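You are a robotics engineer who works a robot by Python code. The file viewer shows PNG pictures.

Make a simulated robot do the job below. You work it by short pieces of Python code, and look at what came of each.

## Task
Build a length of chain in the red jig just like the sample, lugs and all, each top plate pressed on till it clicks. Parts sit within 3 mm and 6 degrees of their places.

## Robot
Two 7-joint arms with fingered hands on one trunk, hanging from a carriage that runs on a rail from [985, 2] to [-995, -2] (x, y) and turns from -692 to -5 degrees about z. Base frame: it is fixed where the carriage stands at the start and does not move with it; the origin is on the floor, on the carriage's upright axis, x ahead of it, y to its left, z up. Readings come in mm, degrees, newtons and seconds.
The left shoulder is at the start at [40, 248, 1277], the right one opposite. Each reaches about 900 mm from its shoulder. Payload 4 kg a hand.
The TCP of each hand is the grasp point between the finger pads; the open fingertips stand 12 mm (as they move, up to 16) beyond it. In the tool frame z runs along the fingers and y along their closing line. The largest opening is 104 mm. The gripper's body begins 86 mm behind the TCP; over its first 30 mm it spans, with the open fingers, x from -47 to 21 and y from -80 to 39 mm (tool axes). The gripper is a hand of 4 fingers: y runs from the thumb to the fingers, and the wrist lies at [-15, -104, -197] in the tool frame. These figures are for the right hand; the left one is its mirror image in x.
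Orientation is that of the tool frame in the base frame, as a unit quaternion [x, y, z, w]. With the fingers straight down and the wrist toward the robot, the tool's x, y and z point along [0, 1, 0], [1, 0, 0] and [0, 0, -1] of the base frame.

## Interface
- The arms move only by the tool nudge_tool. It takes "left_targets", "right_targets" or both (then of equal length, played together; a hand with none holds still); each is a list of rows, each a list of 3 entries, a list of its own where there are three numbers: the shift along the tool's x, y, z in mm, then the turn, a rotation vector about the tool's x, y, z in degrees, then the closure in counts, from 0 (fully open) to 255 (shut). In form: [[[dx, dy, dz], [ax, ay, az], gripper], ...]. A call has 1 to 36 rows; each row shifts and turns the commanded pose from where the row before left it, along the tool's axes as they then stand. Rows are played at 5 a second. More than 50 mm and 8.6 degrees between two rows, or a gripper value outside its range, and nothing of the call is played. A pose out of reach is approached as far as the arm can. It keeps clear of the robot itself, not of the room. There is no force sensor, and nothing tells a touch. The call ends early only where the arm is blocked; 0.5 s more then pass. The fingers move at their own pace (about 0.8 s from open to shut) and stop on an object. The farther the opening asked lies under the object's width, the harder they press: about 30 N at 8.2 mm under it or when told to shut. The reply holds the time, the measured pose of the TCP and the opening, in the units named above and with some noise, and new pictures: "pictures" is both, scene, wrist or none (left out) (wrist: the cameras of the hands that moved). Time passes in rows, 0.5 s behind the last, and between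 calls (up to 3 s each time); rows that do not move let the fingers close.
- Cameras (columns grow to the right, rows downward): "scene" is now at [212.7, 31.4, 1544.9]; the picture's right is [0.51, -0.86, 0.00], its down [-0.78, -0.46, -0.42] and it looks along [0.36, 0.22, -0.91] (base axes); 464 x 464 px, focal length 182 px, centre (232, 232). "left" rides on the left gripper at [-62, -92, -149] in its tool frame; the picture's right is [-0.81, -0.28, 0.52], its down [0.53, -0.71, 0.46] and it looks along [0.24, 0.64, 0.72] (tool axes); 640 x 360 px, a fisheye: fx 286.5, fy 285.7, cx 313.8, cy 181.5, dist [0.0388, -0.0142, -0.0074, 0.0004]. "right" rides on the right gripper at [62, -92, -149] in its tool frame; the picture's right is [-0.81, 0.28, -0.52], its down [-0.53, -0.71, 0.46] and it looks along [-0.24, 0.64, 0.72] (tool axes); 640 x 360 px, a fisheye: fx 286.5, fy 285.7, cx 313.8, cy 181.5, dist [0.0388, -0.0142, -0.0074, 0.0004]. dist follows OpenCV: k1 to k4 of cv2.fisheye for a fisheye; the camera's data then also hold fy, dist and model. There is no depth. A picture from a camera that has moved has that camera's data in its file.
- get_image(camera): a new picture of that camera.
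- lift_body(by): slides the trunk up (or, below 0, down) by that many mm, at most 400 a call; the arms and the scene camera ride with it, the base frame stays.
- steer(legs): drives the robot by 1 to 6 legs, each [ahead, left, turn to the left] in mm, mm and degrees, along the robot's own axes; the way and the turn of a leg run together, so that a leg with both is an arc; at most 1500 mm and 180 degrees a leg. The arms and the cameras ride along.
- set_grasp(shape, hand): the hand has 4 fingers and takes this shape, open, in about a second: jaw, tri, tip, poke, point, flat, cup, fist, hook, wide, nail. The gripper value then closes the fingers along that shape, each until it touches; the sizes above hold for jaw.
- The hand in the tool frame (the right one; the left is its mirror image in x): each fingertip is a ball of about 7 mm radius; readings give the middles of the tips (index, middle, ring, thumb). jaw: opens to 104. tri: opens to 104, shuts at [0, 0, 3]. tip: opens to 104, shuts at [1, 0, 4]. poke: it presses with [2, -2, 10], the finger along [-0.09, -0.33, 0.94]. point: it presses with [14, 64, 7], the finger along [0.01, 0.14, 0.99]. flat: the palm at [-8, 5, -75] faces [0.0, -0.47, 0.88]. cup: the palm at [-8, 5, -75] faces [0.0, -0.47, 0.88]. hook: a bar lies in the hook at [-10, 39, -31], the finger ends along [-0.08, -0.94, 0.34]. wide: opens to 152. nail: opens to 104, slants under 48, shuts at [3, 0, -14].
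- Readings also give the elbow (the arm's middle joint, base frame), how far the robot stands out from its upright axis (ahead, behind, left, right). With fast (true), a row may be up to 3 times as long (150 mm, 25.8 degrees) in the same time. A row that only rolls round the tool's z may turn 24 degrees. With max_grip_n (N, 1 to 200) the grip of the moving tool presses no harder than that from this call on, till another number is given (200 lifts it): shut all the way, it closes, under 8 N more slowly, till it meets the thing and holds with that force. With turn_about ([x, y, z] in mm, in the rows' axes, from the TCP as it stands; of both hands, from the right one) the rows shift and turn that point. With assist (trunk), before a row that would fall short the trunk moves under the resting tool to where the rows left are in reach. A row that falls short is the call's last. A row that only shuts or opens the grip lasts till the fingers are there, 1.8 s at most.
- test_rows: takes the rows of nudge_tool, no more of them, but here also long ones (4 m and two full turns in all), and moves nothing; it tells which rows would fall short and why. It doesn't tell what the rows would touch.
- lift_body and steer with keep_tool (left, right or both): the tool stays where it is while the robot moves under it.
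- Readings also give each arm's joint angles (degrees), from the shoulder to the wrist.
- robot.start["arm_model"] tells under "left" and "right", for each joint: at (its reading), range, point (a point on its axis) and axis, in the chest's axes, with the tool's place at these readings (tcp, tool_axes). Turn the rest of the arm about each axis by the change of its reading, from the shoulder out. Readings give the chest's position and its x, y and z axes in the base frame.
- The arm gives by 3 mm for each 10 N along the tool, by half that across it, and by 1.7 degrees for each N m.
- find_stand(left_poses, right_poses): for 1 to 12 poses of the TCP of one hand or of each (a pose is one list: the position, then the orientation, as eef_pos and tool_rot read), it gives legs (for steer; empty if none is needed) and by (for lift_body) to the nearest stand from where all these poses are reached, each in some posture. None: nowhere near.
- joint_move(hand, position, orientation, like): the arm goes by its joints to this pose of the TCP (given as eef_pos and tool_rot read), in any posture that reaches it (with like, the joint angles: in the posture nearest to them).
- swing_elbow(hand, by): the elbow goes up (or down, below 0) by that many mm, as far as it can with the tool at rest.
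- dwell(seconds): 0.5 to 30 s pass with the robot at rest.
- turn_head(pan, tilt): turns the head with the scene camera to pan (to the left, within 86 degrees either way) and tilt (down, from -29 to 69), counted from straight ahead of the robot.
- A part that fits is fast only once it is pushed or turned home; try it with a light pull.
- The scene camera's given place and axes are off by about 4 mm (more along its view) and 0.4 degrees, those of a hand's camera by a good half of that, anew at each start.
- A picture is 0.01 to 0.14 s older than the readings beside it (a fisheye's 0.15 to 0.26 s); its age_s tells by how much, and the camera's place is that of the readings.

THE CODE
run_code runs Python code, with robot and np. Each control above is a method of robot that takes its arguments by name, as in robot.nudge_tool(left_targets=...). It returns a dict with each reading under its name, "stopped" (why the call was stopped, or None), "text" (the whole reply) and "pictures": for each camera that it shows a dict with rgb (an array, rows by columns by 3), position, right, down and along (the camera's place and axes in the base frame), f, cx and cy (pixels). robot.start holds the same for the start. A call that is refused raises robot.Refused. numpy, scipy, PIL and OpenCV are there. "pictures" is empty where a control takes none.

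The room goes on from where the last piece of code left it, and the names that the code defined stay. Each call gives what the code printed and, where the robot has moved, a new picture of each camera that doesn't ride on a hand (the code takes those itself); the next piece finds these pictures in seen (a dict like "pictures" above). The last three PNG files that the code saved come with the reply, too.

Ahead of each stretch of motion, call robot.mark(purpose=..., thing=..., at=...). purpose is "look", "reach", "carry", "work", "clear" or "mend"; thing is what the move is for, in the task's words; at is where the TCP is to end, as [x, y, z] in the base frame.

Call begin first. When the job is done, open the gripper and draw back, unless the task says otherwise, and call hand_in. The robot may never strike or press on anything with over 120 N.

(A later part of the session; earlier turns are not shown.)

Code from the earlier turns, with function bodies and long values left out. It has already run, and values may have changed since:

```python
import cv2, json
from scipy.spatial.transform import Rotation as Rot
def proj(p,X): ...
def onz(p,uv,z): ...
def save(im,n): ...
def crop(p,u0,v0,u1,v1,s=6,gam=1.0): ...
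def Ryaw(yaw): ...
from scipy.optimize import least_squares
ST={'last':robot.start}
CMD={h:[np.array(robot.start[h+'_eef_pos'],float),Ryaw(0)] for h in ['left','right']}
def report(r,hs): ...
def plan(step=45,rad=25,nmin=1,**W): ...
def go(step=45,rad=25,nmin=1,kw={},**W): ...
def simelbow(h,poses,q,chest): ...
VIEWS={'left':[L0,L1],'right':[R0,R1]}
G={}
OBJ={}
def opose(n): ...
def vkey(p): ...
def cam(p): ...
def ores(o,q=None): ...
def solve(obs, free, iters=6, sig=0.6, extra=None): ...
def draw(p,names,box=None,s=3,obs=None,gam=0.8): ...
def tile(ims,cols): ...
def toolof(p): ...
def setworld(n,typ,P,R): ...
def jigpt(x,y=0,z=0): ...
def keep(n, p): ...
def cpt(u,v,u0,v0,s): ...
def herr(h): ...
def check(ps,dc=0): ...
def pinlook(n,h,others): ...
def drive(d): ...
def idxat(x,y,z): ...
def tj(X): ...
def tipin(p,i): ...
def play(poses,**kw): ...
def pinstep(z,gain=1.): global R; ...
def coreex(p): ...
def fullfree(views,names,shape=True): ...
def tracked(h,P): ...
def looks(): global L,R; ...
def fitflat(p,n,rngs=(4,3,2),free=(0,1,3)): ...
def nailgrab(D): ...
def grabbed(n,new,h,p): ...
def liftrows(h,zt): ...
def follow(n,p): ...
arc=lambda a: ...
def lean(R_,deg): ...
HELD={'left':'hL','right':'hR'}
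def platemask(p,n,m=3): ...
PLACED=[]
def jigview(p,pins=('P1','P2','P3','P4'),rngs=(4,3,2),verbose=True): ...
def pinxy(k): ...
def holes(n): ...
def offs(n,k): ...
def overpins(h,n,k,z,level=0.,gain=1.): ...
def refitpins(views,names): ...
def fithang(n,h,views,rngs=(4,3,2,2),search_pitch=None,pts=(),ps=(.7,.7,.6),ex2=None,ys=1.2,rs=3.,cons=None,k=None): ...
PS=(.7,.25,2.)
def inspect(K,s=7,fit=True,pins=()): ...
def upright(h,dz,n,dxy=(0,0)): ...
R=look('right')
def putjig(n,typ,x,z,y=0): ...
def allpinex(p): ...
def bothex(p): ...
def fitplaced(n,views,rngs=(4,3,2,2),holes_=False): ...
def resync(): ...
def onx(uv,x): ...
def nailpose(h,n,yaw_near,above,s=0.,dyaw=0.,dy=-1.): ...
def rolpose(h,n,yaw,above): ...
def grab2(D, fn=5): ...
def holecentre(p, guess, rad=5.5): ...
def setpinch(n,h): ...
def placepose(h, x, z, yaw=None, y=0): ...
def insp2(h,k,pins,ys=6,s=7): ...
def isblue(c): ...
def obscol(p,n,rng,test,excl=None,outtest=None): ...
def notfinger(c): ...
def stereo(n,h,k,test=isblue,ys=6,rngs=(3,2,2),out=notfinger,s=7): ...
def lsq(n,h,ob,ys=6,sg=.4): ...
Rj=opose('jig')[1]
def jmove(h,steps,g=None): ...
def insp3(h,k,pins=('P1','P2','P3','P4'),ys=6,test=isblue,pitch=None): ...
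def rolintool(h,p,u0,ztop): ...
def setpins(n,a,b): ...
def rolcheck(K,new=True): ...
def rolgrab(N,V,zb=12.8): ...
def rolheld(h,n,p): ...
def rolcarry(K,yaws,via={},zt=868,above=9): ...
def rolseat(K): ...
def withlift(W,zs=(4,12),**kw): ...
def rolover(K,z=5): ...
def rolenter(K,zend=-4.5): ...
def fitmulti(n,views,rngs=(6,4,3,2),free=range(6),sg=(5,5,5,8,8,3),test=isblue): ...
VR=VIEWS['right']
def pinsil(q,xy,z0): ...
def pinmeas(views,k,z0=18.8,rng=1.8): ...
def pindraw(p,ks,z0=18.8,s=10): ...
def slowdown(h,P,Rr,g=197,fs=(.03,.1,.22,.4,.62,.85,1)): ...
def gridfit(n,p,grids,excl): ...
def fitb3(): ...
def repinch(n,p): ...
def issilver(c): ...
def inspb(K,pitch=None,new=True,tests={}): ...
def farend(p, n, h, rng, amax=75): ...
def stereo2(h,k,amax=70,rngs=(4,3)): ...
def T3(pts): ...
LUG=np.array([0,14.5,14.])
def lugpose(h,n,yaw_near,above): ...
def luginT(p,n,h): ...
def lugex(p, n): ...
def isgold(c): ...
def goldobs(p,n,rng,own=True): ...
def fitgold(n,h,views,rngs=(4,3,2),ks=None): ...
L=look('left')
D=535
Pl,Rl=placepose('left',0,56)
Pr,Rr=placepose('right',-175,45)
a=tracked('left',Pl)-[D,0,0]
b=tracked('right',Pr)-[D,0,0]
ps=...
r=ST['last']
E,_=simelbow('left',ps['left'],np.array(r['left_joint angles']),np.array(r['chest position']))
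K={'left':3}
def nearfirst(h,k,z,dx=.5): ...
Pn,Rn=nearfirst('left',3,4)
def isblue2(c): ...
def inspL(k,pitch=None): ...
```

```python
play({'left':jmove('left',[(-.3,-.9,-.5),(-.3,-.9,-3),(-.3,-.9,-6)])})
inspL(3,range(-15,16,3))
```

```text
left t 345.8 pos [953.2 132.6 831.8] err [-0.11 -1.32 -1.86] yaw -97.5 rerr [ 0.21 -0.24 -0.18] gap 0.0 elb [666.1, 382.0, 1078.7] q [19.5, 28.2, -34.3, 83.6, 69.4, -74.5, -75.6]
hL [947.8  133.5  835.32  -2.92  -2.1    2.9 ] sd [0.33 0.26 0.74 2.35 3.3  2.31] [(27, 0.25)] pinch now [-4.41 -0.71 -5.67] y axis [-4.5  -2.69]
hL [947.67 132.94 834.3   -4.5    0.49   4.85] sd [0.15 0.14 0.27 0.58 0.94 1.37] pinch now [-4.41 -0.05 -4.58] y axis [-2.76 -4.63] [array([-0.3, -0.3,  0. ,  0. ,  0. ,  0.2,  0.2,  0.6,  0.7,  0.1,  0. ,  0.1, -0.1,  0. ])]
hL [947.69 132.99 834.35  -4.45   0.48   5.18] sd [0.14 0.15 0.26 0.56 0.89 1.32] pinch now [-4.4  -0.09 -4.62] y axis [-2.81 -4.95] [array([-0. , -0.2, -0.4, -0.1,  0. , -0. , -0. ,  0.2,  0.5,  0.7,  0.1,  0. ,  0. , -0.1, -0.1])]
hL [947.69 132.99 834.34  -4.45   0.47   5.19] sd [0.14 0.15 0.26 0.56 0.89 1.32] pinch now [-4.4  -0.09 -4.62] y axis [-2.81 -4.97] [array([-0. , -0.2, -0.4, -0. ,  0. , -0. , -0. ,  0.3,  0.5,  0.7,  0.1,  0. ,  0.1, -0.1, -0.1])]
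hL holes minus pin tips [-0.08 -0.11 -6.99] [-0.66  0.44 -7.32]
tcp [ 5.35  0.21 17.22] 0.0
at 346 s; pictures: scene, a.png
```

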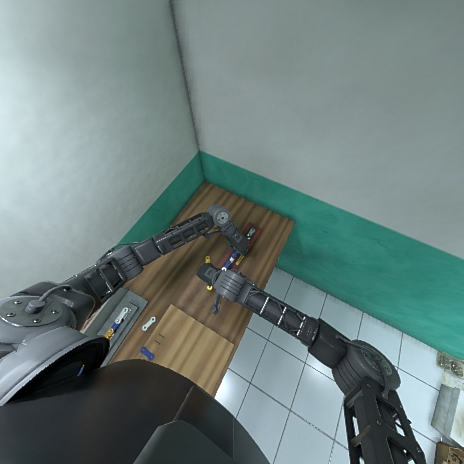

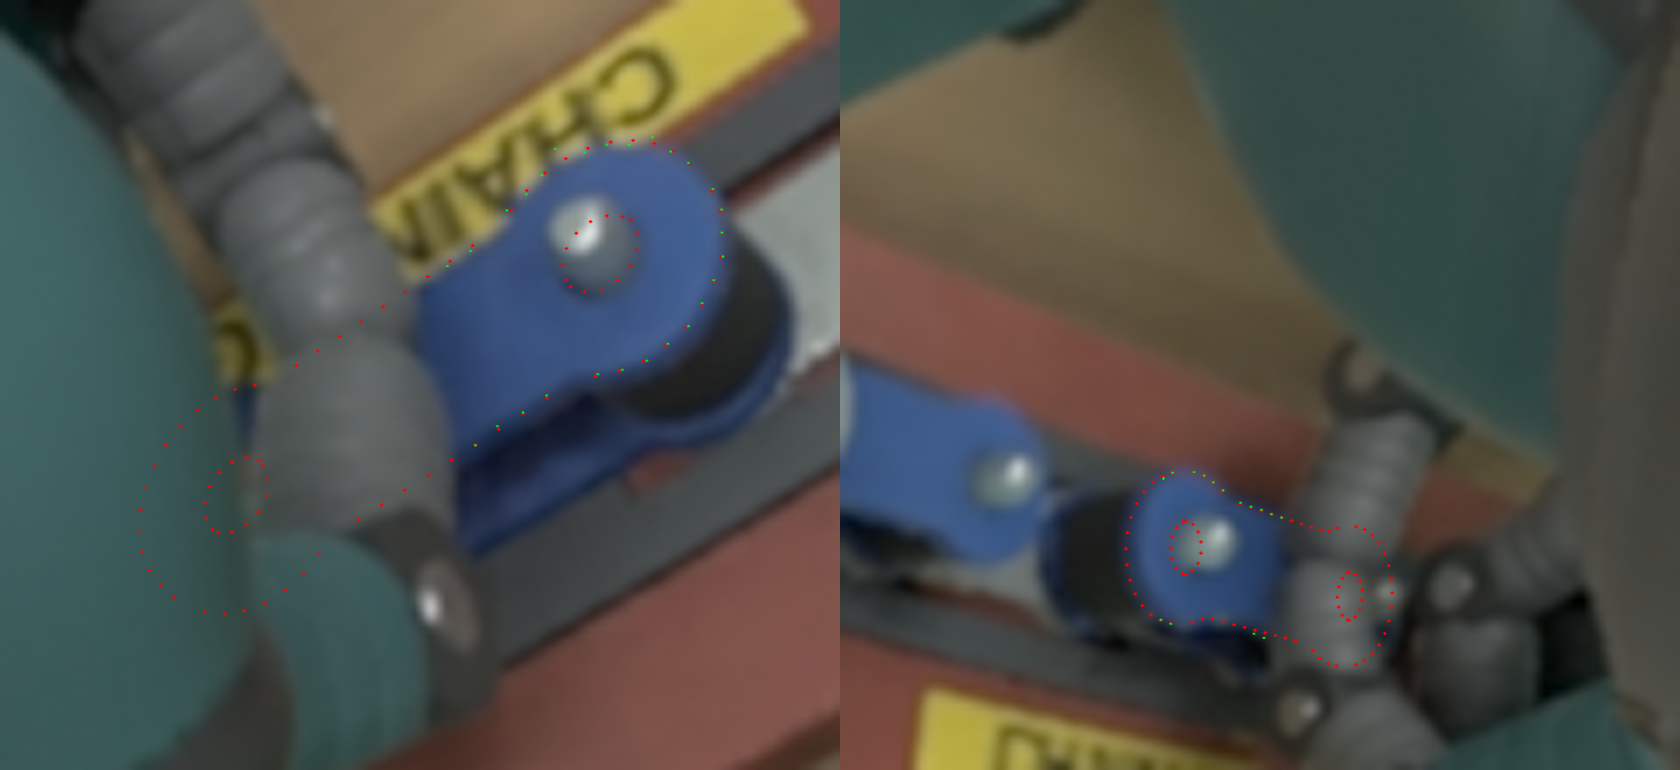

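```python
HELD['left']=None;putjig('U2','blue',-.4,20.3,.4);PLACED.append('U2')
follow('hR',R);o=fitgold('hR','right',[R])
Pn,Rn=overpins('right','hR',2,7);a=tracked('left',jigpt(135,0,42));Rl=CMD['left'][1]
robot.mark(purpose='carry',thing='gold lug plate for pins 2 and 3',at=Pn.tolist())
ps=plan(30,15,left=[(CMD['left'][0]+[0,0,22],Rl,230),(a+Rj@[-30,0,3],Rl,197),(a,Rl,197)],right=[(CMD['right'][0]+Rj@[30,0,2],Rn,255),(Pn+Rj@[-14,0,10],Rn,255),(Pn,Rn,255)]);check(ps);print([round(tj(p[0])[0]) for p in ps['left']],[round(tj(p[0])[0]) for p in ps['right']])
play(ps)
def inspG(h,k,both=True):
    looks();V={'left':L,'right':R};n=HELD[h];oh='left' if h=='right' else 'right'
    for p in(L,R): jigview(p,(),verbose=False)
    follow(n,V[h]);ob=fitgold(n,h,[V[h]]);offs(n,k);ims=[]
    for p in(L,R):
        c=proj(cam(p),opose(n)[0]).round().astype(int);c=np.clip(c,[60,55],[580,305]);ims.append(draw(p,[n],[c[0]-60,c[1]-55,c[0]+60,c[1]+55],7,ob,.7))
    save(tile(ims,2),'a.png');print('tcp',tj(toolof(V[h])[0]),'lug side y',(Rj.T@opose(n)[1][:,1])[1].round(2))
inspG('right',2);save(np.vstack([L['rgb'],R['rgb']]),'b.png')
```

```text
hR [775.64 150.18 859.4   -5.47  -0.6   -3.34] sd [0.36 0.4  0.82 0.54 1.01 1.96] [(68, 0.33)] lug at [-1.68 -1.82  3.59]
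left q [ 45.  12. -36.  44.  70. -78. -89.] elb [775.0, 297.0, 1137.0] max elbow y 382.0 ikerr 0.0
right q [ 52.   9. -89.  79.  60. -42. -11.] elb [785.0, -267.0, 1145.0] max elbow y -267.0 ikerr 0.0
rows 7 clear [57. 55. 59. 62. 65. 69. 72.]
every row is in reach
[5, 23, 50, 76, 102, 124, 135] [-166, -142, -118, -95, -72, -53, -45]
left t 348.3 pos [1081.2  119.5  856.2] err [-1.22 -2.53 -2.23] yaw -97.5 rerr [ 0.22 -0.13 -0.18] gap 22.8 elb [773.3, 302.8, 1129.0] q [42.6, 14.2, -35.5, 48.4, 70.2, -77.7, -87.3]
right t 348.3 pos [908.7 156.1 863.8] err [ 3.44 -2.89  2.99] yaw 81.4 rerr [ 0.34 -0.03  0.08] gap 0.0 elb [781.3, -268.4, 1148.2] q [52.5, 7.4, -89.7, 77.9, 62.4, -41.8, -13.6]
hR [907.95 138.25 847.78  -4.51  -1.04  -2.7 ] sd [0.36 0.4  0.82 0.53 0.91 1.88] [(61, 0.18)] lug at [-1.39 -1.91  3.64]
hR holes minus pin tips [-0.12  1.47  5.92] [-0.13  2.03  6.64]
tcp [-42.32  19.3   51.03] lug side y 1.0
at 349 s; pictures: scene, a.png, b.png
```

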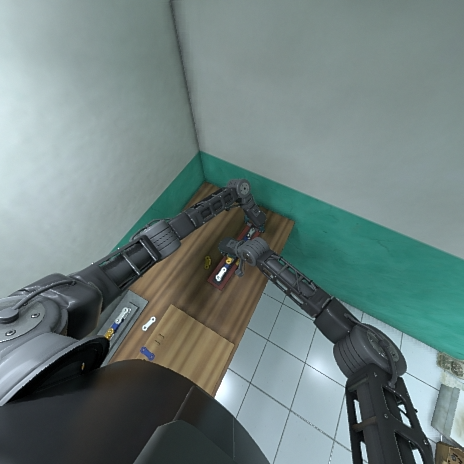

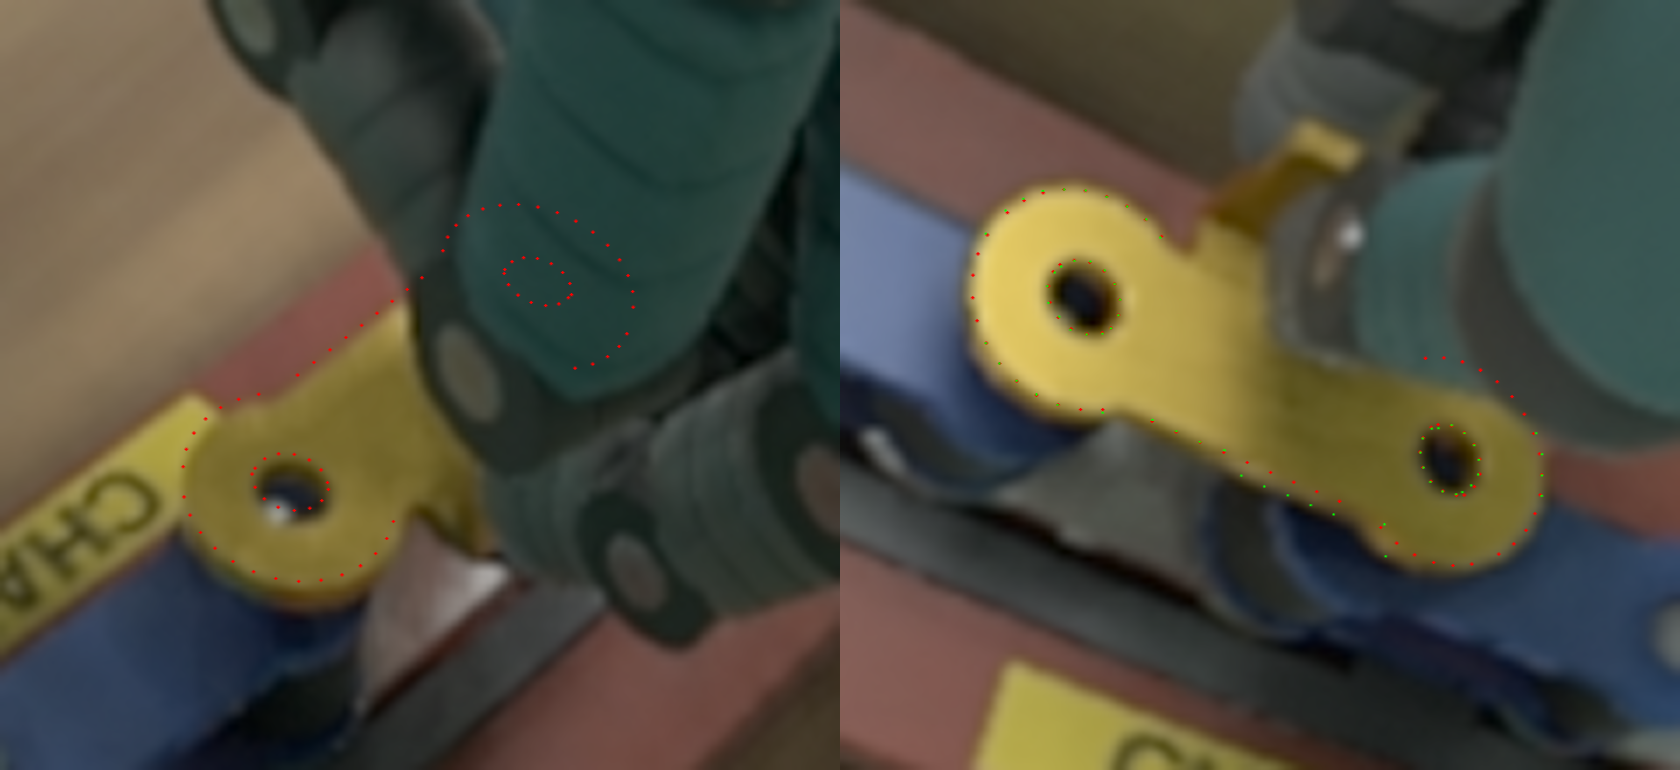

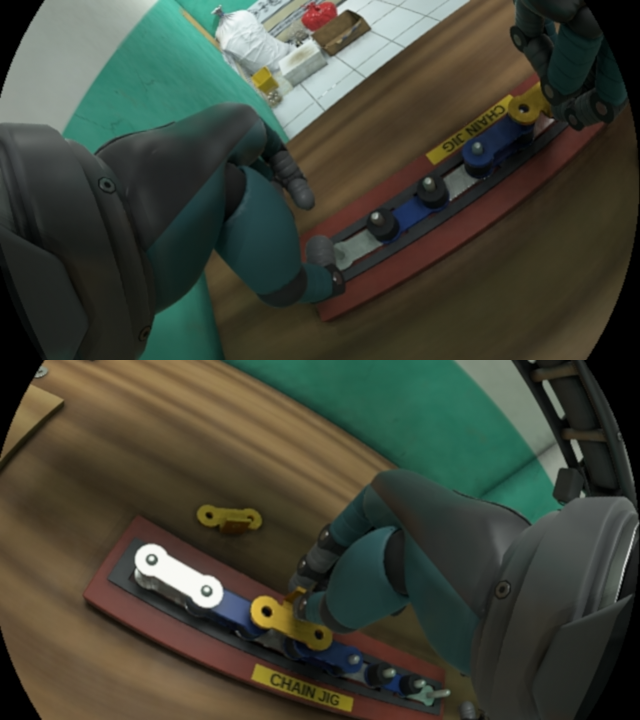

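```python
def fitgold2(n,h,k):
    V={'left':L,'right':R};p=V[h];p2=V['left' if h=='right' else 'right'];P_,Rt=toolof(p);c0,R0=OBJ[n]['tool'];Lp=c0+R0@LUG
    for rng in(3,2):
        ob=[goldobs(p,n,rng),farend(p2,n,h,rng,100)];ob=[o for o in ob if o]
        def f(x):
            G[n][:]=x;C_,Ro=opose(n);return np.concatenate([ores(o)/.4 for o in ob]+[(Rt.T@(C_+Ro@LUG-P_)-Lp)/[1,1,.7],np.degrees(Rot.from_matrix(Rt.T@Ro@R0.T).as_rotvec())/[4,3,3]])
        s=least_squares(f,G[n].copy(),loss='soft_l1',f_scale=1.,diff_step=1e-6);f(s.x)
    print(n,G[n],[(len(o['uv']),round(float(np.median(np.abs(ores(o)))),2)) for o in ob]);keep(n,p);return offs(n,k)
d=fitgold2('hR','right',2)
Pn,Rn=overpins('right','hR',2,0)
play({'right':[(Pn+[0,0,z],Rn,255) for z in(4,2,0,-1.5,-3)]})
inspG('right',2);d=fitgold2('hR','right',2)
```

```text
hR [908.23 138.59 847.01  -4.64  -1.44  -1.54] [(57, 0.2), (17, 0.31)]
hR holes minus pin tips [0.12 1.88 5.  ] [0.11 2.34 6.01]
right t 350.1 pos [910.  154.5 855.7] err [ 4.8  -2.43  3.4 ] yaw 80.8 rerr [ 0.56 -0.16  0.17] gap 0.0 elb [778.9, -269.7, 1145.5] q [51.7, 7.6, -89.8, 77.2, 62.0, -40.9, -13.7]
hR [908.2  135.62 839.29  -5.94  -1.01  -2.55] sd [0.41 0.43 0.89 0.67 1.3  2.22] [(48, 0.48)] lug at [-1.84 -1.96  3.99]
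hR holes minus pin tips [ 0.36 -0.62 -2.56] [ 0.35 -1.06 -1.85]
tcp [-41.88  16.75  42.94] lug side y 1.0
hR [908.64 136.05 838.19  -5.73  -1.78  -1.31] [(48, 0.62), (17, 0.46)]
hR holes minus pin tips [ 0.76 -0.23 -3.93] [ 0.74 -0.52 -2.69]
at 351 s; pictures: scene, a.png
```

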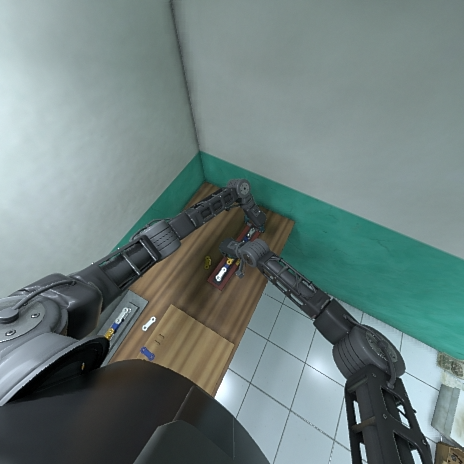

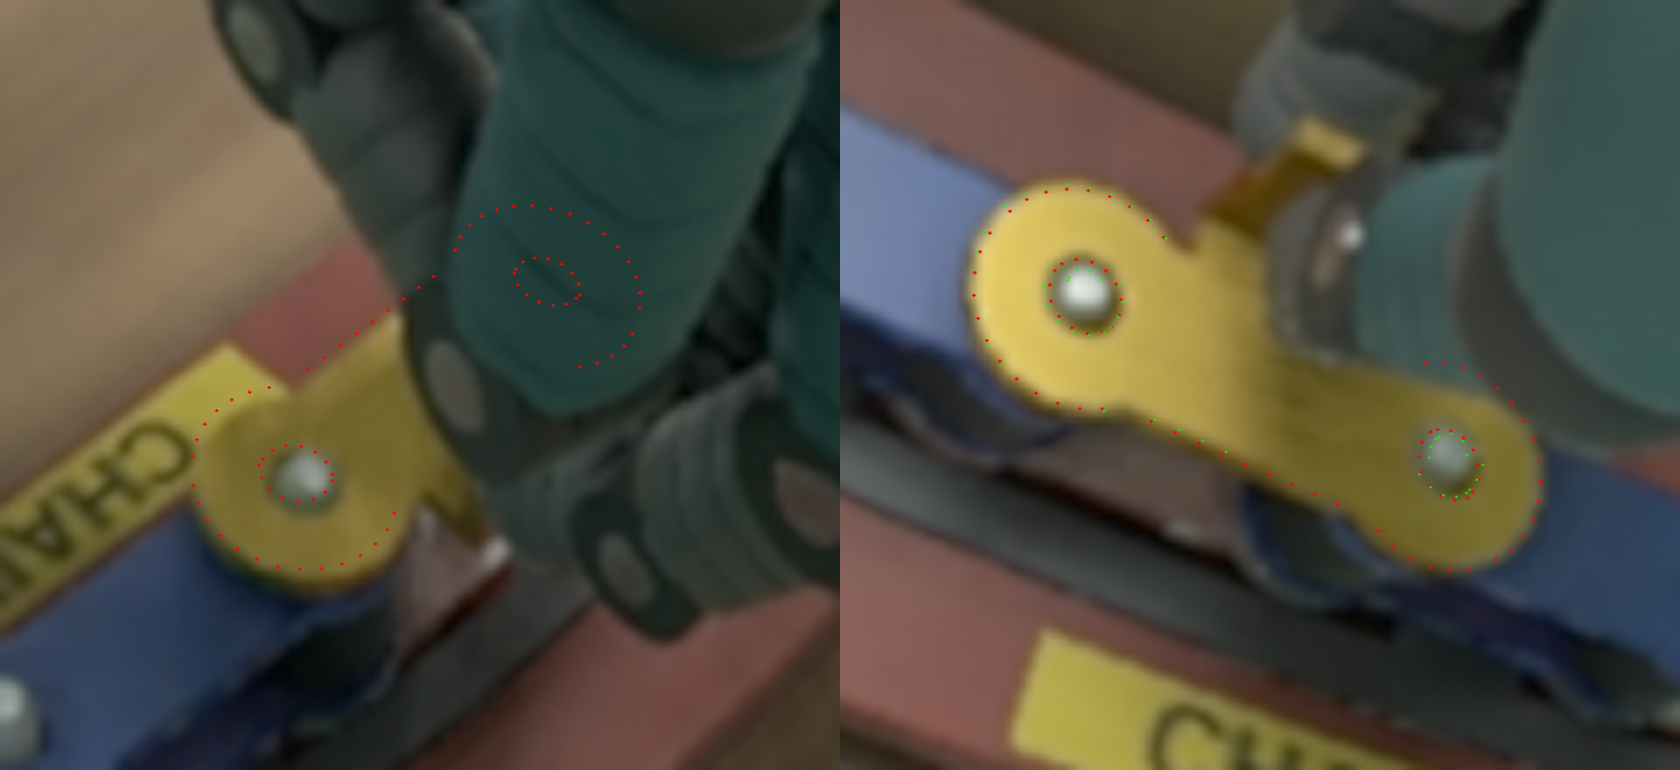

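```python
robot.mark(purpose='work',thing='gold lug plate on pins 2 and 3: press till it clicks',at=(CMD['right'][0]-[0,0,8]).tolist())
Rprev=R;Lprev=L;z0=ST['last']['right_eef_pos'][2]
P0,R0=CMD['right'];PG=(P0.copy(),R0.copy())
play({'right':[(P0,R0,215),(P0-[0,0,3],R0,215),(P0-[0,0,7],R0,215),(P0-[0,0,10],R0,215),(P0-[0,0,12.5],R0,215)]},max_grip_n=30)
HELD['right']=None;setworld('T2','lug',*opose('hR'));PLACED.append('T2')
looks()
for p in(L,R): jigview(p,(),verbose=False)
print('went down',z0-ST['last']['right_eef_pos'][2],'tcp',tj(toolof(R)[0]),ST['last']['right_fingertips'],'thumb',tipin(R,3))
def cropat(p,X,w=45,h_=40,s=9,gam=.7):
    c=proj(cam(p),X).round().astype(int);c=np.clip(c,[w,h_],[640-w,360-h_]);return crop(p,c[0]-w,c[1]-h_,c[0]+w,c[1]+h_,s,gam)
save(tile([cropat(Lprev,jigpt(-25,0,26)),cropat(Rprev,jigpt(-40,0,26)),cropat(L,jigpt(-25,0,26)),cropat(R,jigpt(-40,0,26))],2),'a.png')
```

```text
right t 352.9 pos [910.1 155.6 851.5] err [ 4.9  -1.33 11.7 ] yaw 80.9 rerr [0.01 0.11 0.29] gap 19.3 elb [776.2, -264.1, 1144.5] q [51.5, 6.7, -89.8, 75.6, 62.4, -40.9, -14.5]
went down 3.0 tcp [-40.15  18.32  38.81] [[9.3, 15.4, 4.0], [-8.5, 16.3, 4.4], [-25.2, -6.9, -56.0], [0.7, -18.1, 3.2]] thumb [-41.27  -0.71  35.55]
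at 353 s; pictures: scene, a.png
```

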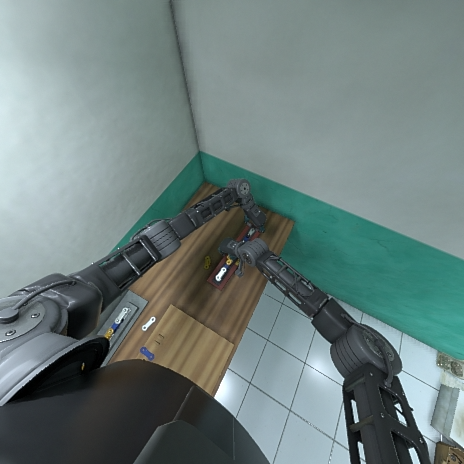

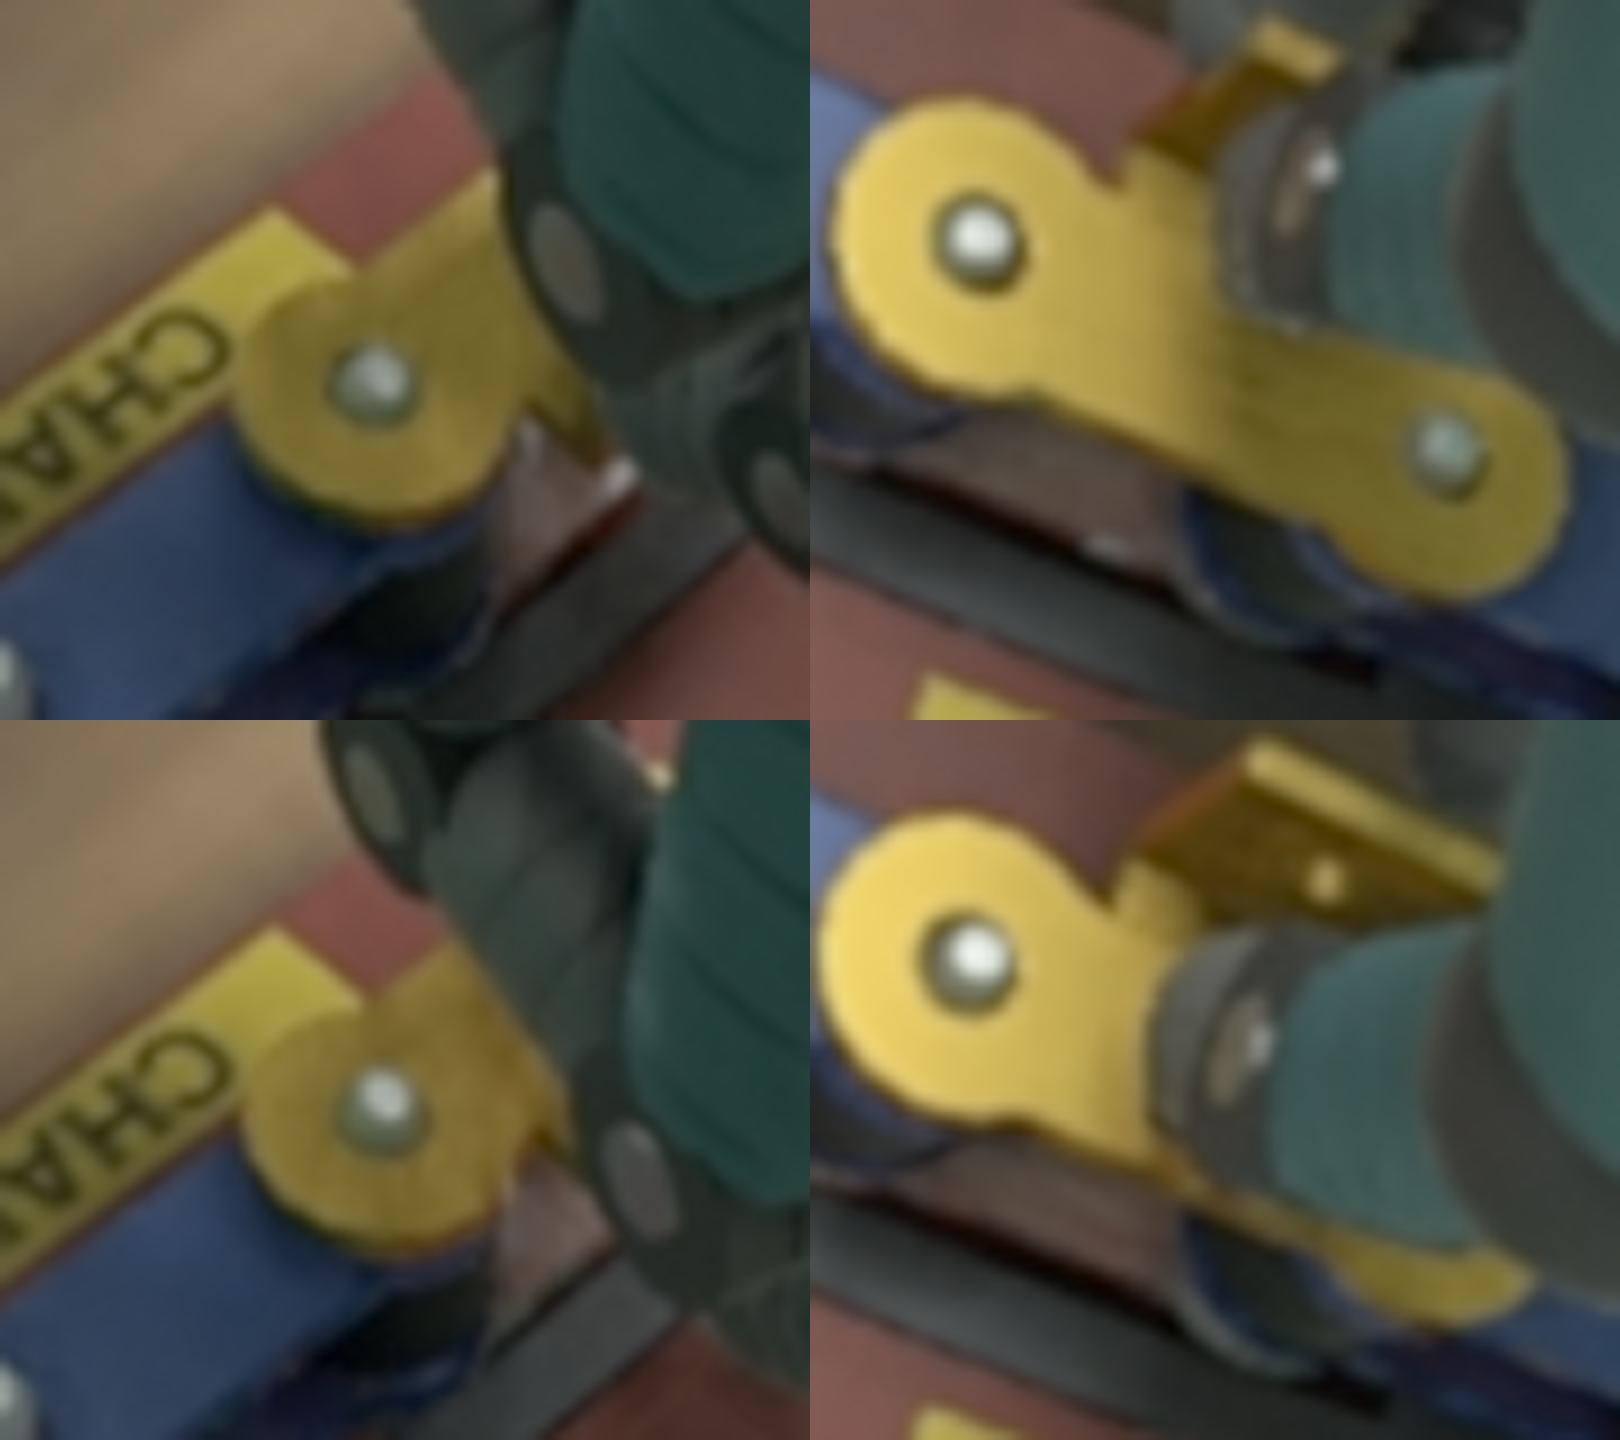

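```python
def endz(p,n,h='right'):
    # height of the plate from its end in the resting camera, xy fixed on the pins
    g=G[n].copy()
    for rng in(3,2):
        o=farend(p,n,h,rng,100);solve([o],{n:([2],None,5)},3)
    z=tj(opose(n)[0])[2];G[n][:]=g;return round(z,2)
G['T2'][4:6]=0;G['T2'][:2]=((pinxy(2)+pinxy(3))/2)[:2]
L27=L;G[vkey(L27)][:]=G[vkey(Lprev)]
print('before',endz(Lprev,'T2'),'27N',endz(L27,'T2'))
play({'right':[(P0-[0,0,15.5],R0,215),(P0-[0,0,18],R0,215)]})
looks();cam(L);G[vkey(L)][:]=G[vkey(Lprev)];jigview(R,(),verbose=False)
print('45N',endz(L,'T2'),'tcp',tj(toolof(R)[0]),ST['last']['right_fingertips'],'thumb',tipin(R,3))
save(tile([crop(p,495,85,555,140,9,.7) for p in(Lprev,L27,L)],3),'a.png')
```

```text
before 25.16 27N 23.89
right t 354.3 pos [909.9 154.4 852.2] err [ 4.7  -2.53 17.9 ] yaw 80.7 rerr [-0.31  0.37  0.06] gap 17.2 elb [776.9, -262.9, 1144.7] q [51.5, 6.5, -89.8, 75.6, 62.3, -41.4, -14.1]
45N 22.98 tcp [-40.85  18.67  38.62] [[9.3, 15.4, 4.0], [-8.5, 16.3, 4.4], [-25.2, -6.9, -56.0], [-0.2, -17.7, 2.9]] thumb [-41.07  -0.03  35.77]
at 355 s; pictures: scene, a.png
```

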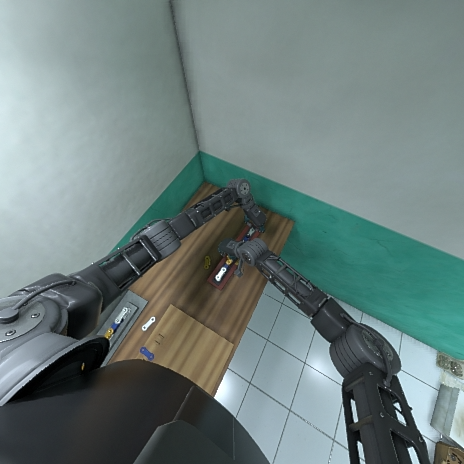

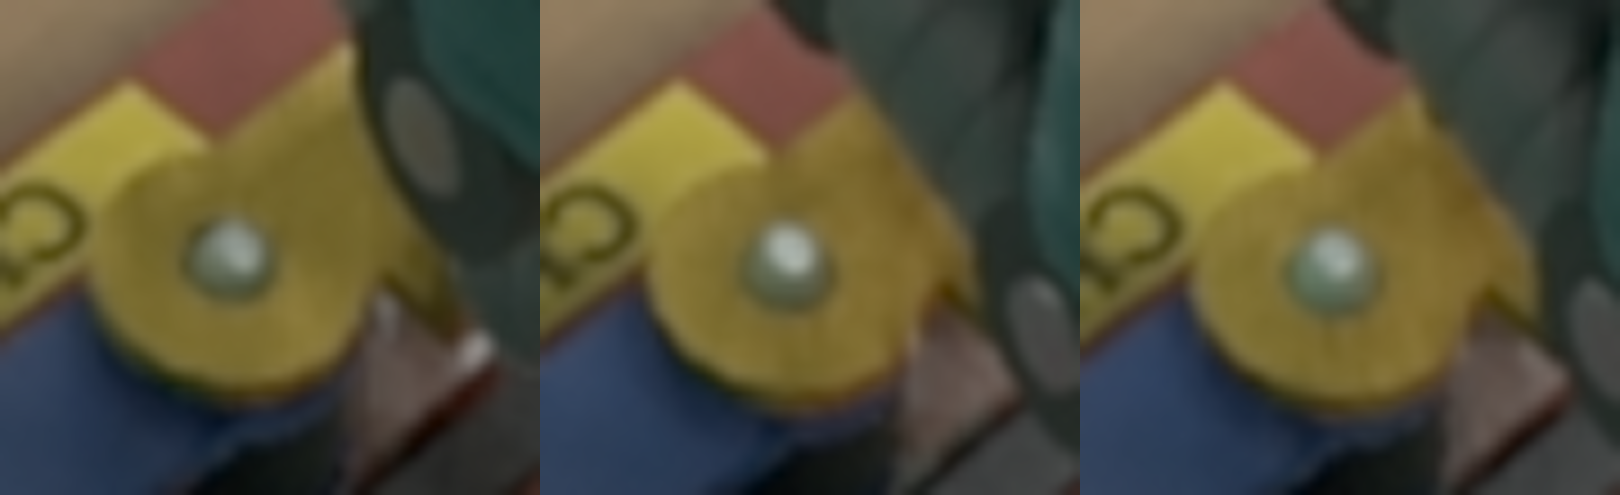

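```python
L45=L
for p in(Lprev,L27,L45): jigview(p,(),verbose=False)
print([endz(p,'T2') for p in(Lprev,L27,L45)])
# sample pictures
for h in VIEWS:
    for p in VIEWS[h]:
        q=cam(p)
        for X in([300,395,855],[420,395,855],[520,395,855]):
            X=np.array(X,float);u_=proj(q,X);d=np.linalg.norm(X-q['position'])
            if d<270 and 10<u_[0]<630 and 10<u_[1]<350: print(h,p['id'],X,u_.round(),round(d))
```

```text
[np.float64(25.32), np.float64(24.14), np.float64(24.0)]
left 68 [520. 395. 855.] [191. 311.] 262
left 69 [420. 395. 855.] [209. 346.] 178
left 69 [520. 395. 855.] [148. 277.] 256
left 70 [520. 395. 855.] [138. 278.] 252
left 80 [420. 395. 855.] [137. 283.] 256
left 81 [420. 395. 855.] [125. 280.] 250
left 82 [420. 395. 855.] [124. 279.] 249
left 83 [420. 395. 855.] [127. 278.] 247
left 84 [420. 395. 855.] [160. 287.] 262
left 85 [300. 395. 855.] [148. 344.] 209
left 85 [420. 395. 855.] [148. 206.] 267
left 86 [300. 395. 855.] [138. 340.] 205
left 86 [420. 395. 855.] [142. 201.] 264
left 87 [300. 395. 855.] [180. 347.] 223
left 92 [300. 395. 855.] [205. 243.] 256
left 93 [300. 395. 855.] [162. 246.] 228
left 94 [300. 395. 855.] [149. 242.] 222
left 95 [300. 395. 855.] [154. 230.] 205
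left 96 [300. 395. 855.] [154. 228.] 205
left 97 [300. 395. 855.] [206. 248.] 229
left 98 [300. 395. 855.] [206. 248.] 229
at 355 s; pictures: none, as the robot has not moved
```

```python
VL=VIEWS['left']
ims=[crop(VL[69],150,280,250,360,8,.7),crop(VL[97],170,215,270,295,8,.7),crop(R,235,205,335,285,8,.7),crop(VR[69],190,5,290,85,8,.7)]
save(tile(ims,2),'a.png')
```

```text
at 355 s; pictures: a.png
```

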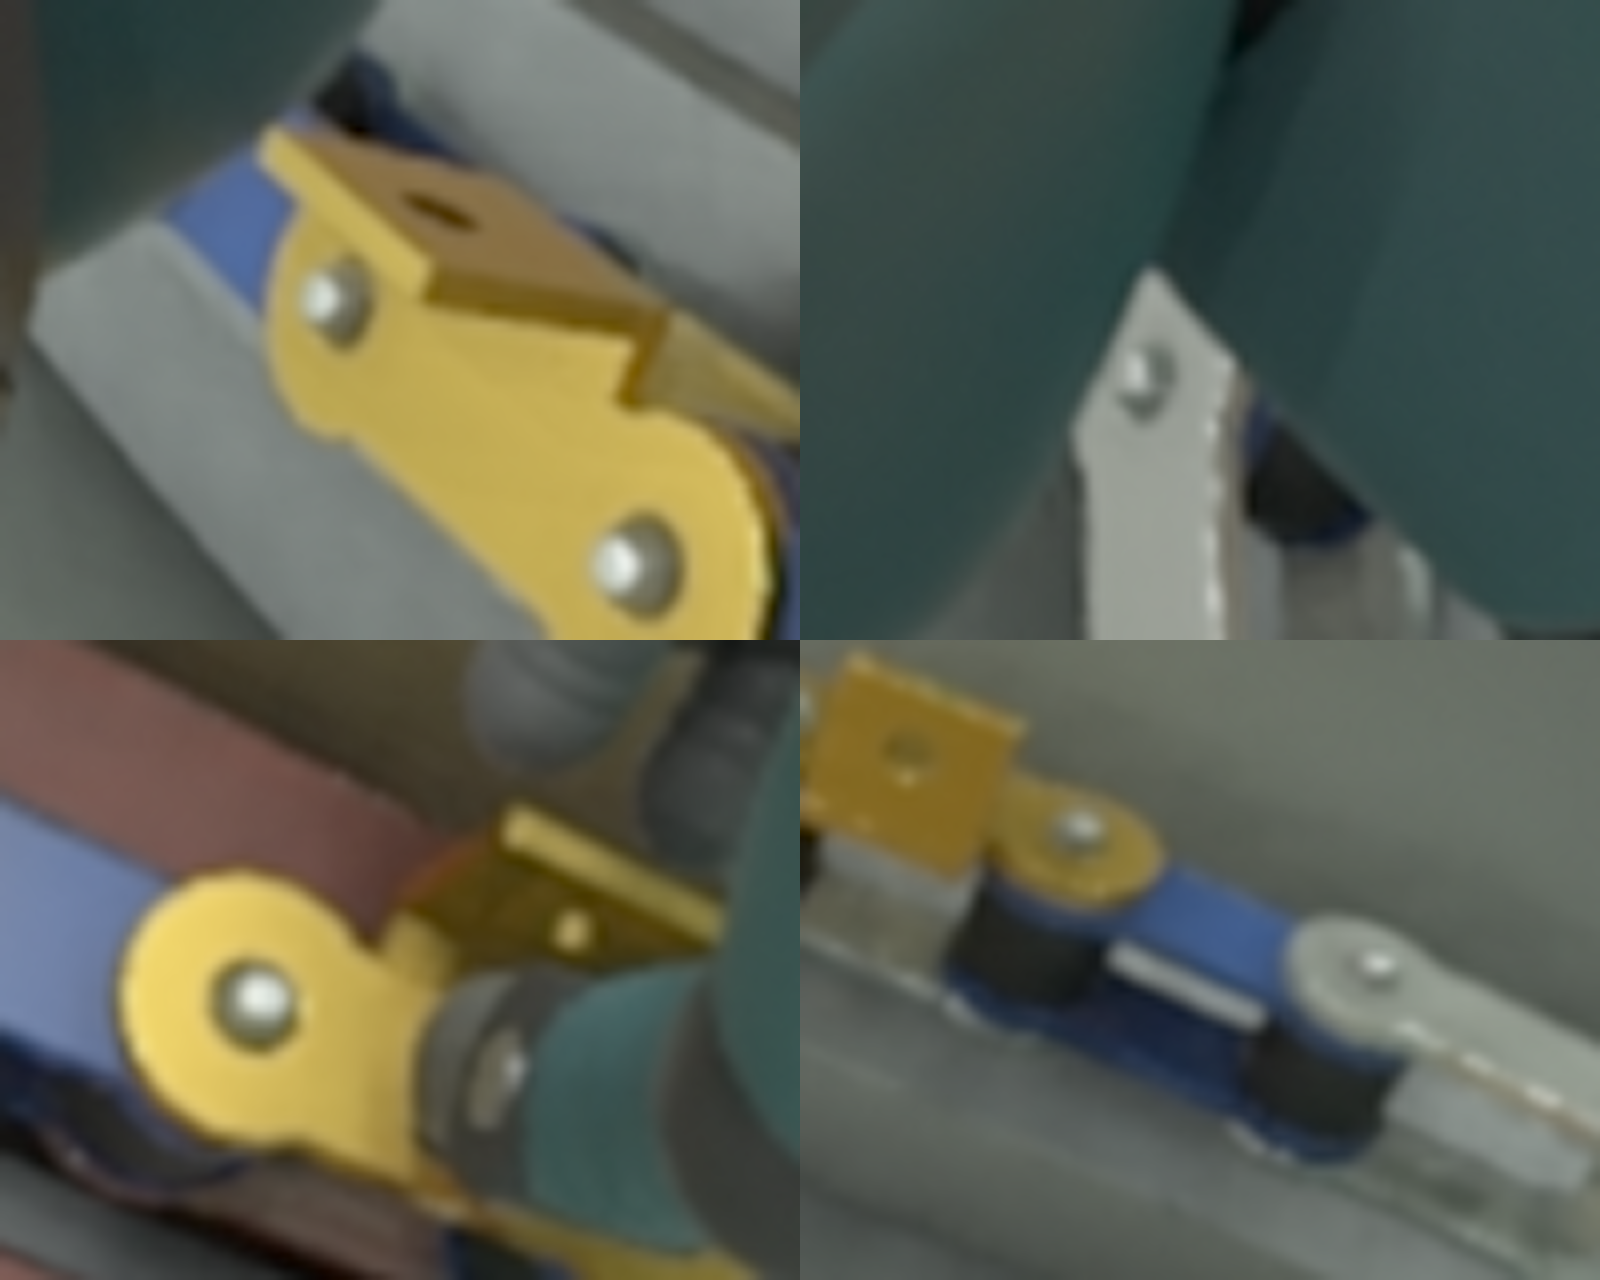

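```python
def protr(p,X,rad=4.4):
    # X: hole centre on the plate's top. Rectify the top plane, find the ring's centre and the bright tip's centre
    q=cam(p);s=20;g=np.arange(-7,7.001,1/s);XX,YY=np.meshgrid(g,g)
    X=np.array(X,float)
    for it in range(2):
        uv=proj(q,np.stack([X[0]+XX,X[1]-YY,np.full_like(XX,X[2])],-1)).astype(np.float32);im=cv2.remap(p['rgb'].astype(np.float32),uv[...,0],uv[...,1],cv2.INTER_CUBIC)
    v=X-q['position'];sh=v[:2]/-v[2]
    return np.clip(255*(np.clip(im,0,255)/255)**.7,0,255).astype(np.uint8).copy(),sh
def show(p,X):
    im,sh=protr(p,X);c=np.array([140,140])
    cv2.circle(im,(140,140),74,(255,0,0),1)
    for k in(1,2,3): cv2.circle(im,(int(140+20*k*sh[0]),int(140-20*k*sh[1])),2,(255,0,255),-1)
    return im
A1=onz(cam(VL[69]),cpt(638,566,150,280,8),850);A2=onz(cam(VL[69]),cpt(335,302,150,280,8),850);dd=np.linalg.norm(A1-A2);cz=cam(VL[69])['position'][2];zs_=cz-(cz-850)*40/dd;print(dd,zs_)
A1=onz(cam(VL[69]),cpt(638,566,150,280,8),zs_);A2=onz(cam(VL[69]),cpt(335,302,150,280,8),zs_);print(A1,A2)
zt=jigpt(0,0,26.4)[2]
B1=onz(cam(R),cpt(255,365,235,205,8),zt);B2=onz(cam(L45),cpt(1333-1080,272,495,85,9),zt);B3=onz(cam(Lprev),cpt(231,258,495,85,9),zt+1.2)
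B4=onz(cam(Rprev),proj(cam(Rprev),jigpt(-60,.2,27.4)),zt+1.2)
save(tile([show(VL[69],A1),show(VL[69],A2),show(R,B1),show(L45,B2),show(Lprev,B3),show(Rprev,B4)],6),'a.png')
```

```text
42.4412943935813 856.7812626186065
[402.63 386.65 856.78] [442.6  388.29 856.78]
at 355 s; pictures: a.png
```

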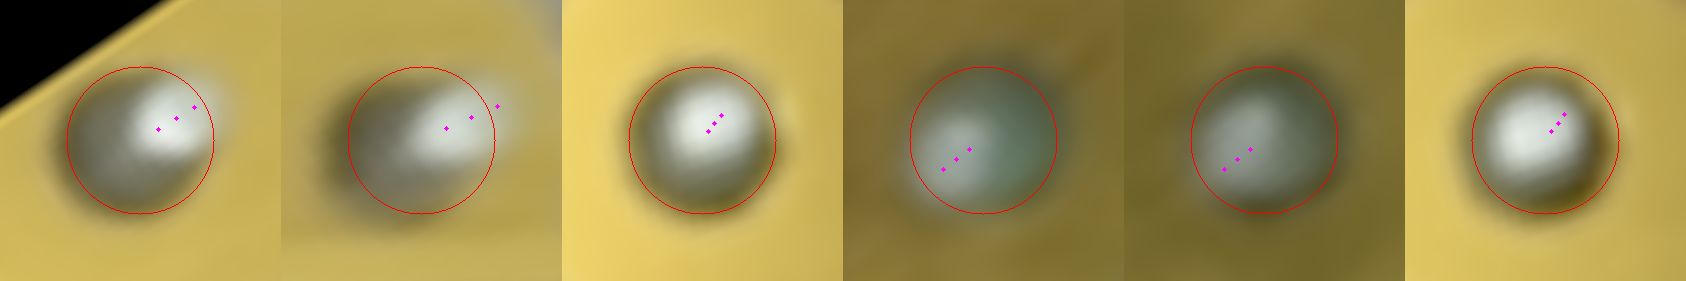

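```python
robot.mark(purpose='work',thing='gold lug plate on pins 2 and 3: light pull',at=(P0+[0,0,2]).tolist())
play({'right':[(P0-[0,0,9],R0,215),(P0-[0,0,1.2],R0,215),(P0-[0,0,1.2],R0,215),(P0-[0,0,1.2],R0,255),(P0-[0,0,1.2],R0,255),(P0+[0,0,.5],R0,255),(P0+[0,0,1.8],R0,255)]},max_grip_n=6)
looks()
for p in(L,R): jigview(p,(),verbose=False)
print('pulled',endz(L,'T2'),'tcp',tj(toolof(R)[0]),ST['last']['right_fingertips'])
save(tile([crop(L45,490,80,580,160,9,.7),cropat(Rprev,jigpt(-40,0,26)),crop(L,490,80,580,160,9,.7),cropat(R,jigpt(-40,0,26))],2),'a.png')
```

```text
right t 357.7 pos [909.9 153.2 855.5] err [ 4.7  -3.73  1.4 ] yaw 80.9 rerr [ 0.23 -0.02  0.29] gap 0.1 elb [778.5, -267.2, 1144.8] q [51.5, 7.6, -89.4, 77.3, 61.8, -41.4, -13.8]
pulled 23.61 tcp [-41.72  16.47  43.54] [[7.4, 4.4, 2.8], [-9.1, 5.0, 3.4], [-25.4, -4.5, -66.4], [0.2, -4.5, 2.3]]
at 358 s; pictures: scene, a.png
```

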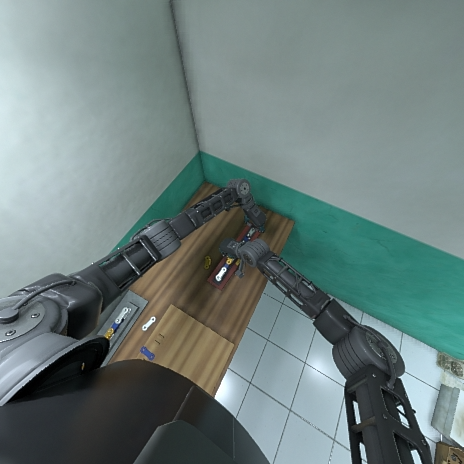

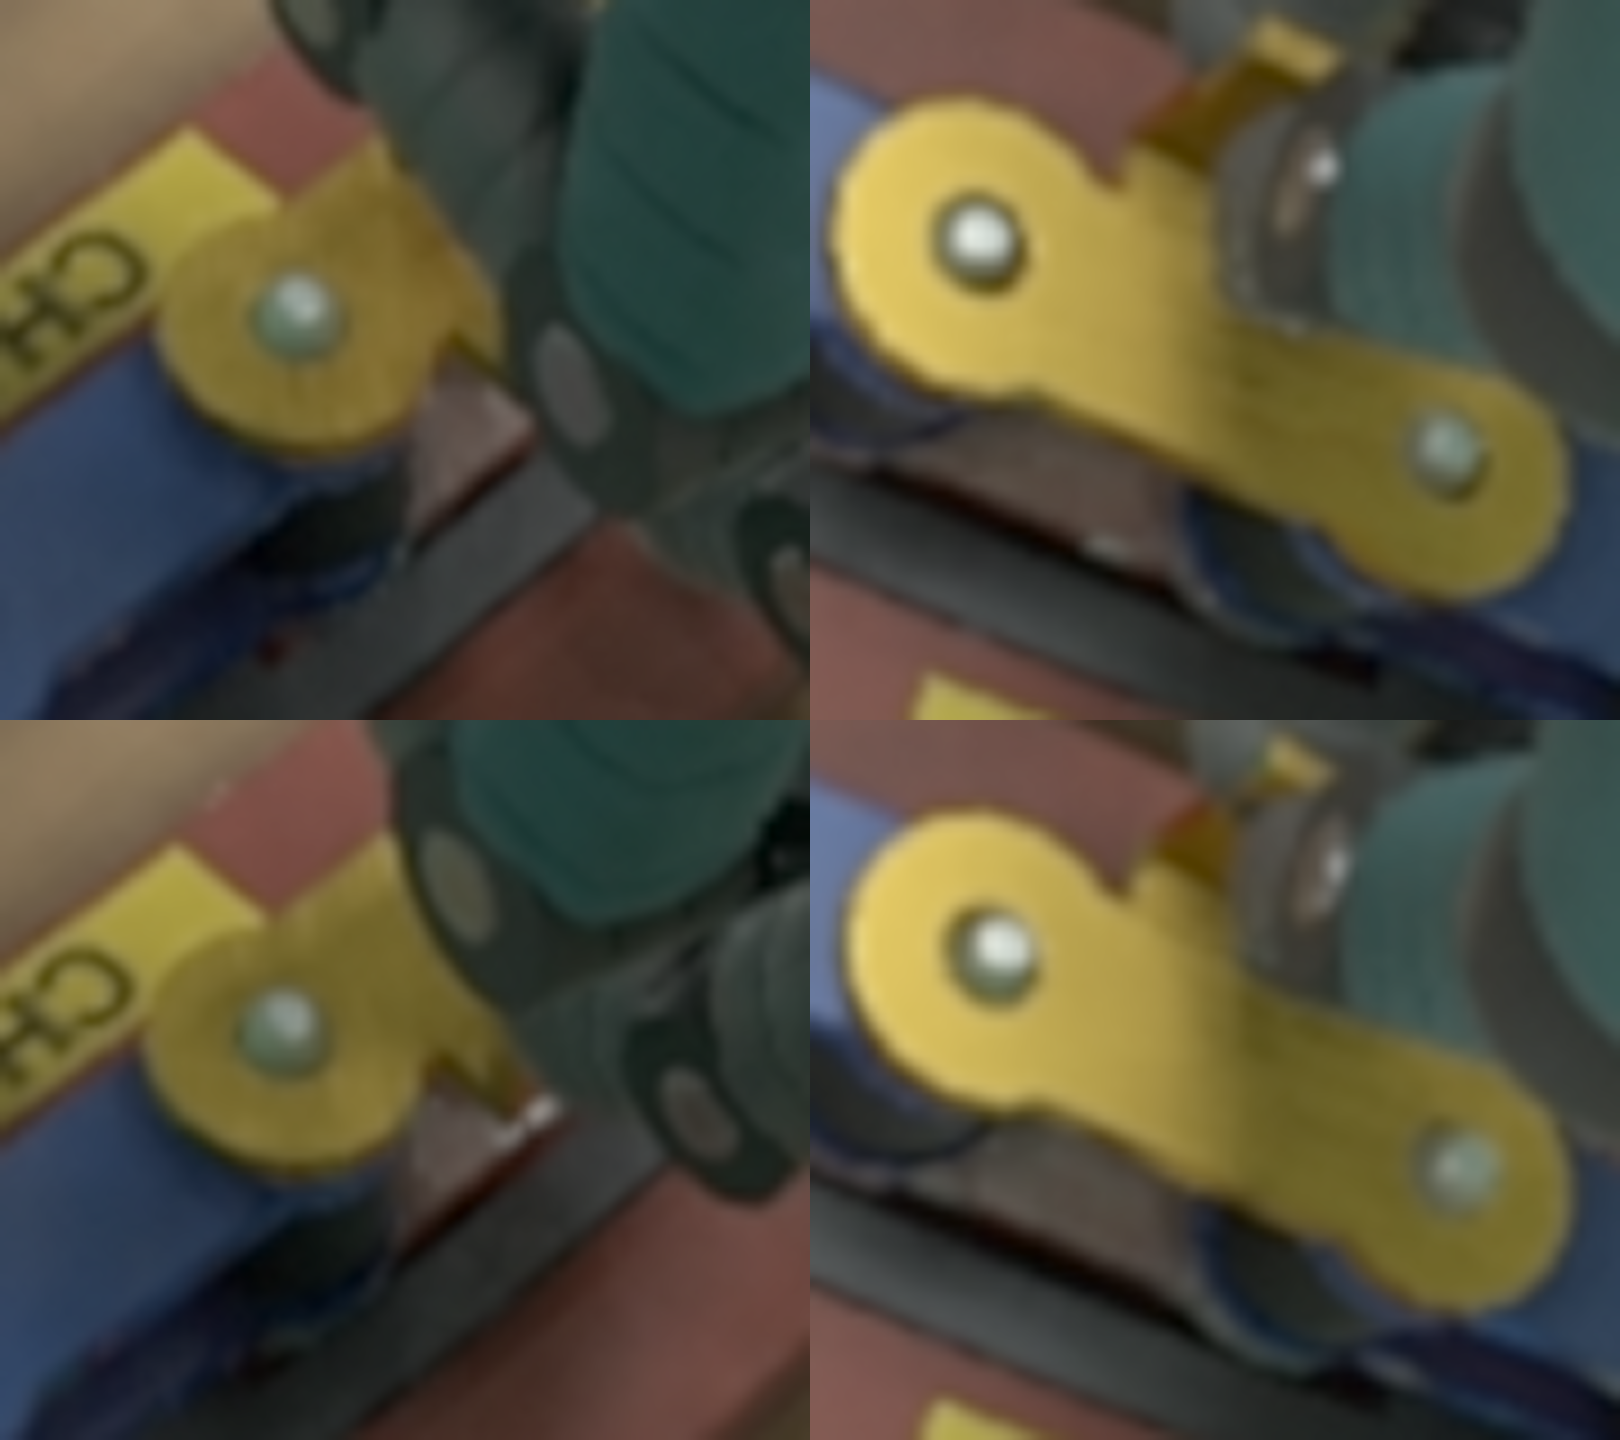

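```python
La,Ra=L,R
play({'right':[(P0+[0,0,3],R0,255),(P0+[0,0,4.2],R0,255)]},max_grip_n=8)
looks()
for p in(L,R): jigview(p,(),verbose=False)
print('pulled',endz(L,'T2'),'tcp',tj(toolof(R)[0]),ST['last']['right_fingertips'])
save(tile([crop(La,490,80,580,160,9,.7),cropat(Ra,jigpt(-40,0,26)),crop(L,490,80,580,160,9,.7),cropat(R,jigpt(-40,0,26))],2),'a.png')
```

```text
right t 359.2 pos [909.6 152.4 858.9] err [ 4.4  -4.53  2.4 ] yaw 80.8 rerr [ 0.34 -0.03  0.17] gap 0.1 elb [774.6, -267.7, 1147.8] q [51.6, 7.8, -89.3, 77.8, 61.6, -41.5, -13.5]
pulled 24.56 tcp [-42.28  15.95  45.73] [[8.1, 3.1, 3.6], [-9.1, 5.0, 3.4], [-25.0, -4.0, -66.4], [0.2, -4.5, 2.3]]
at 360 s; pictures: scene, a.png
```

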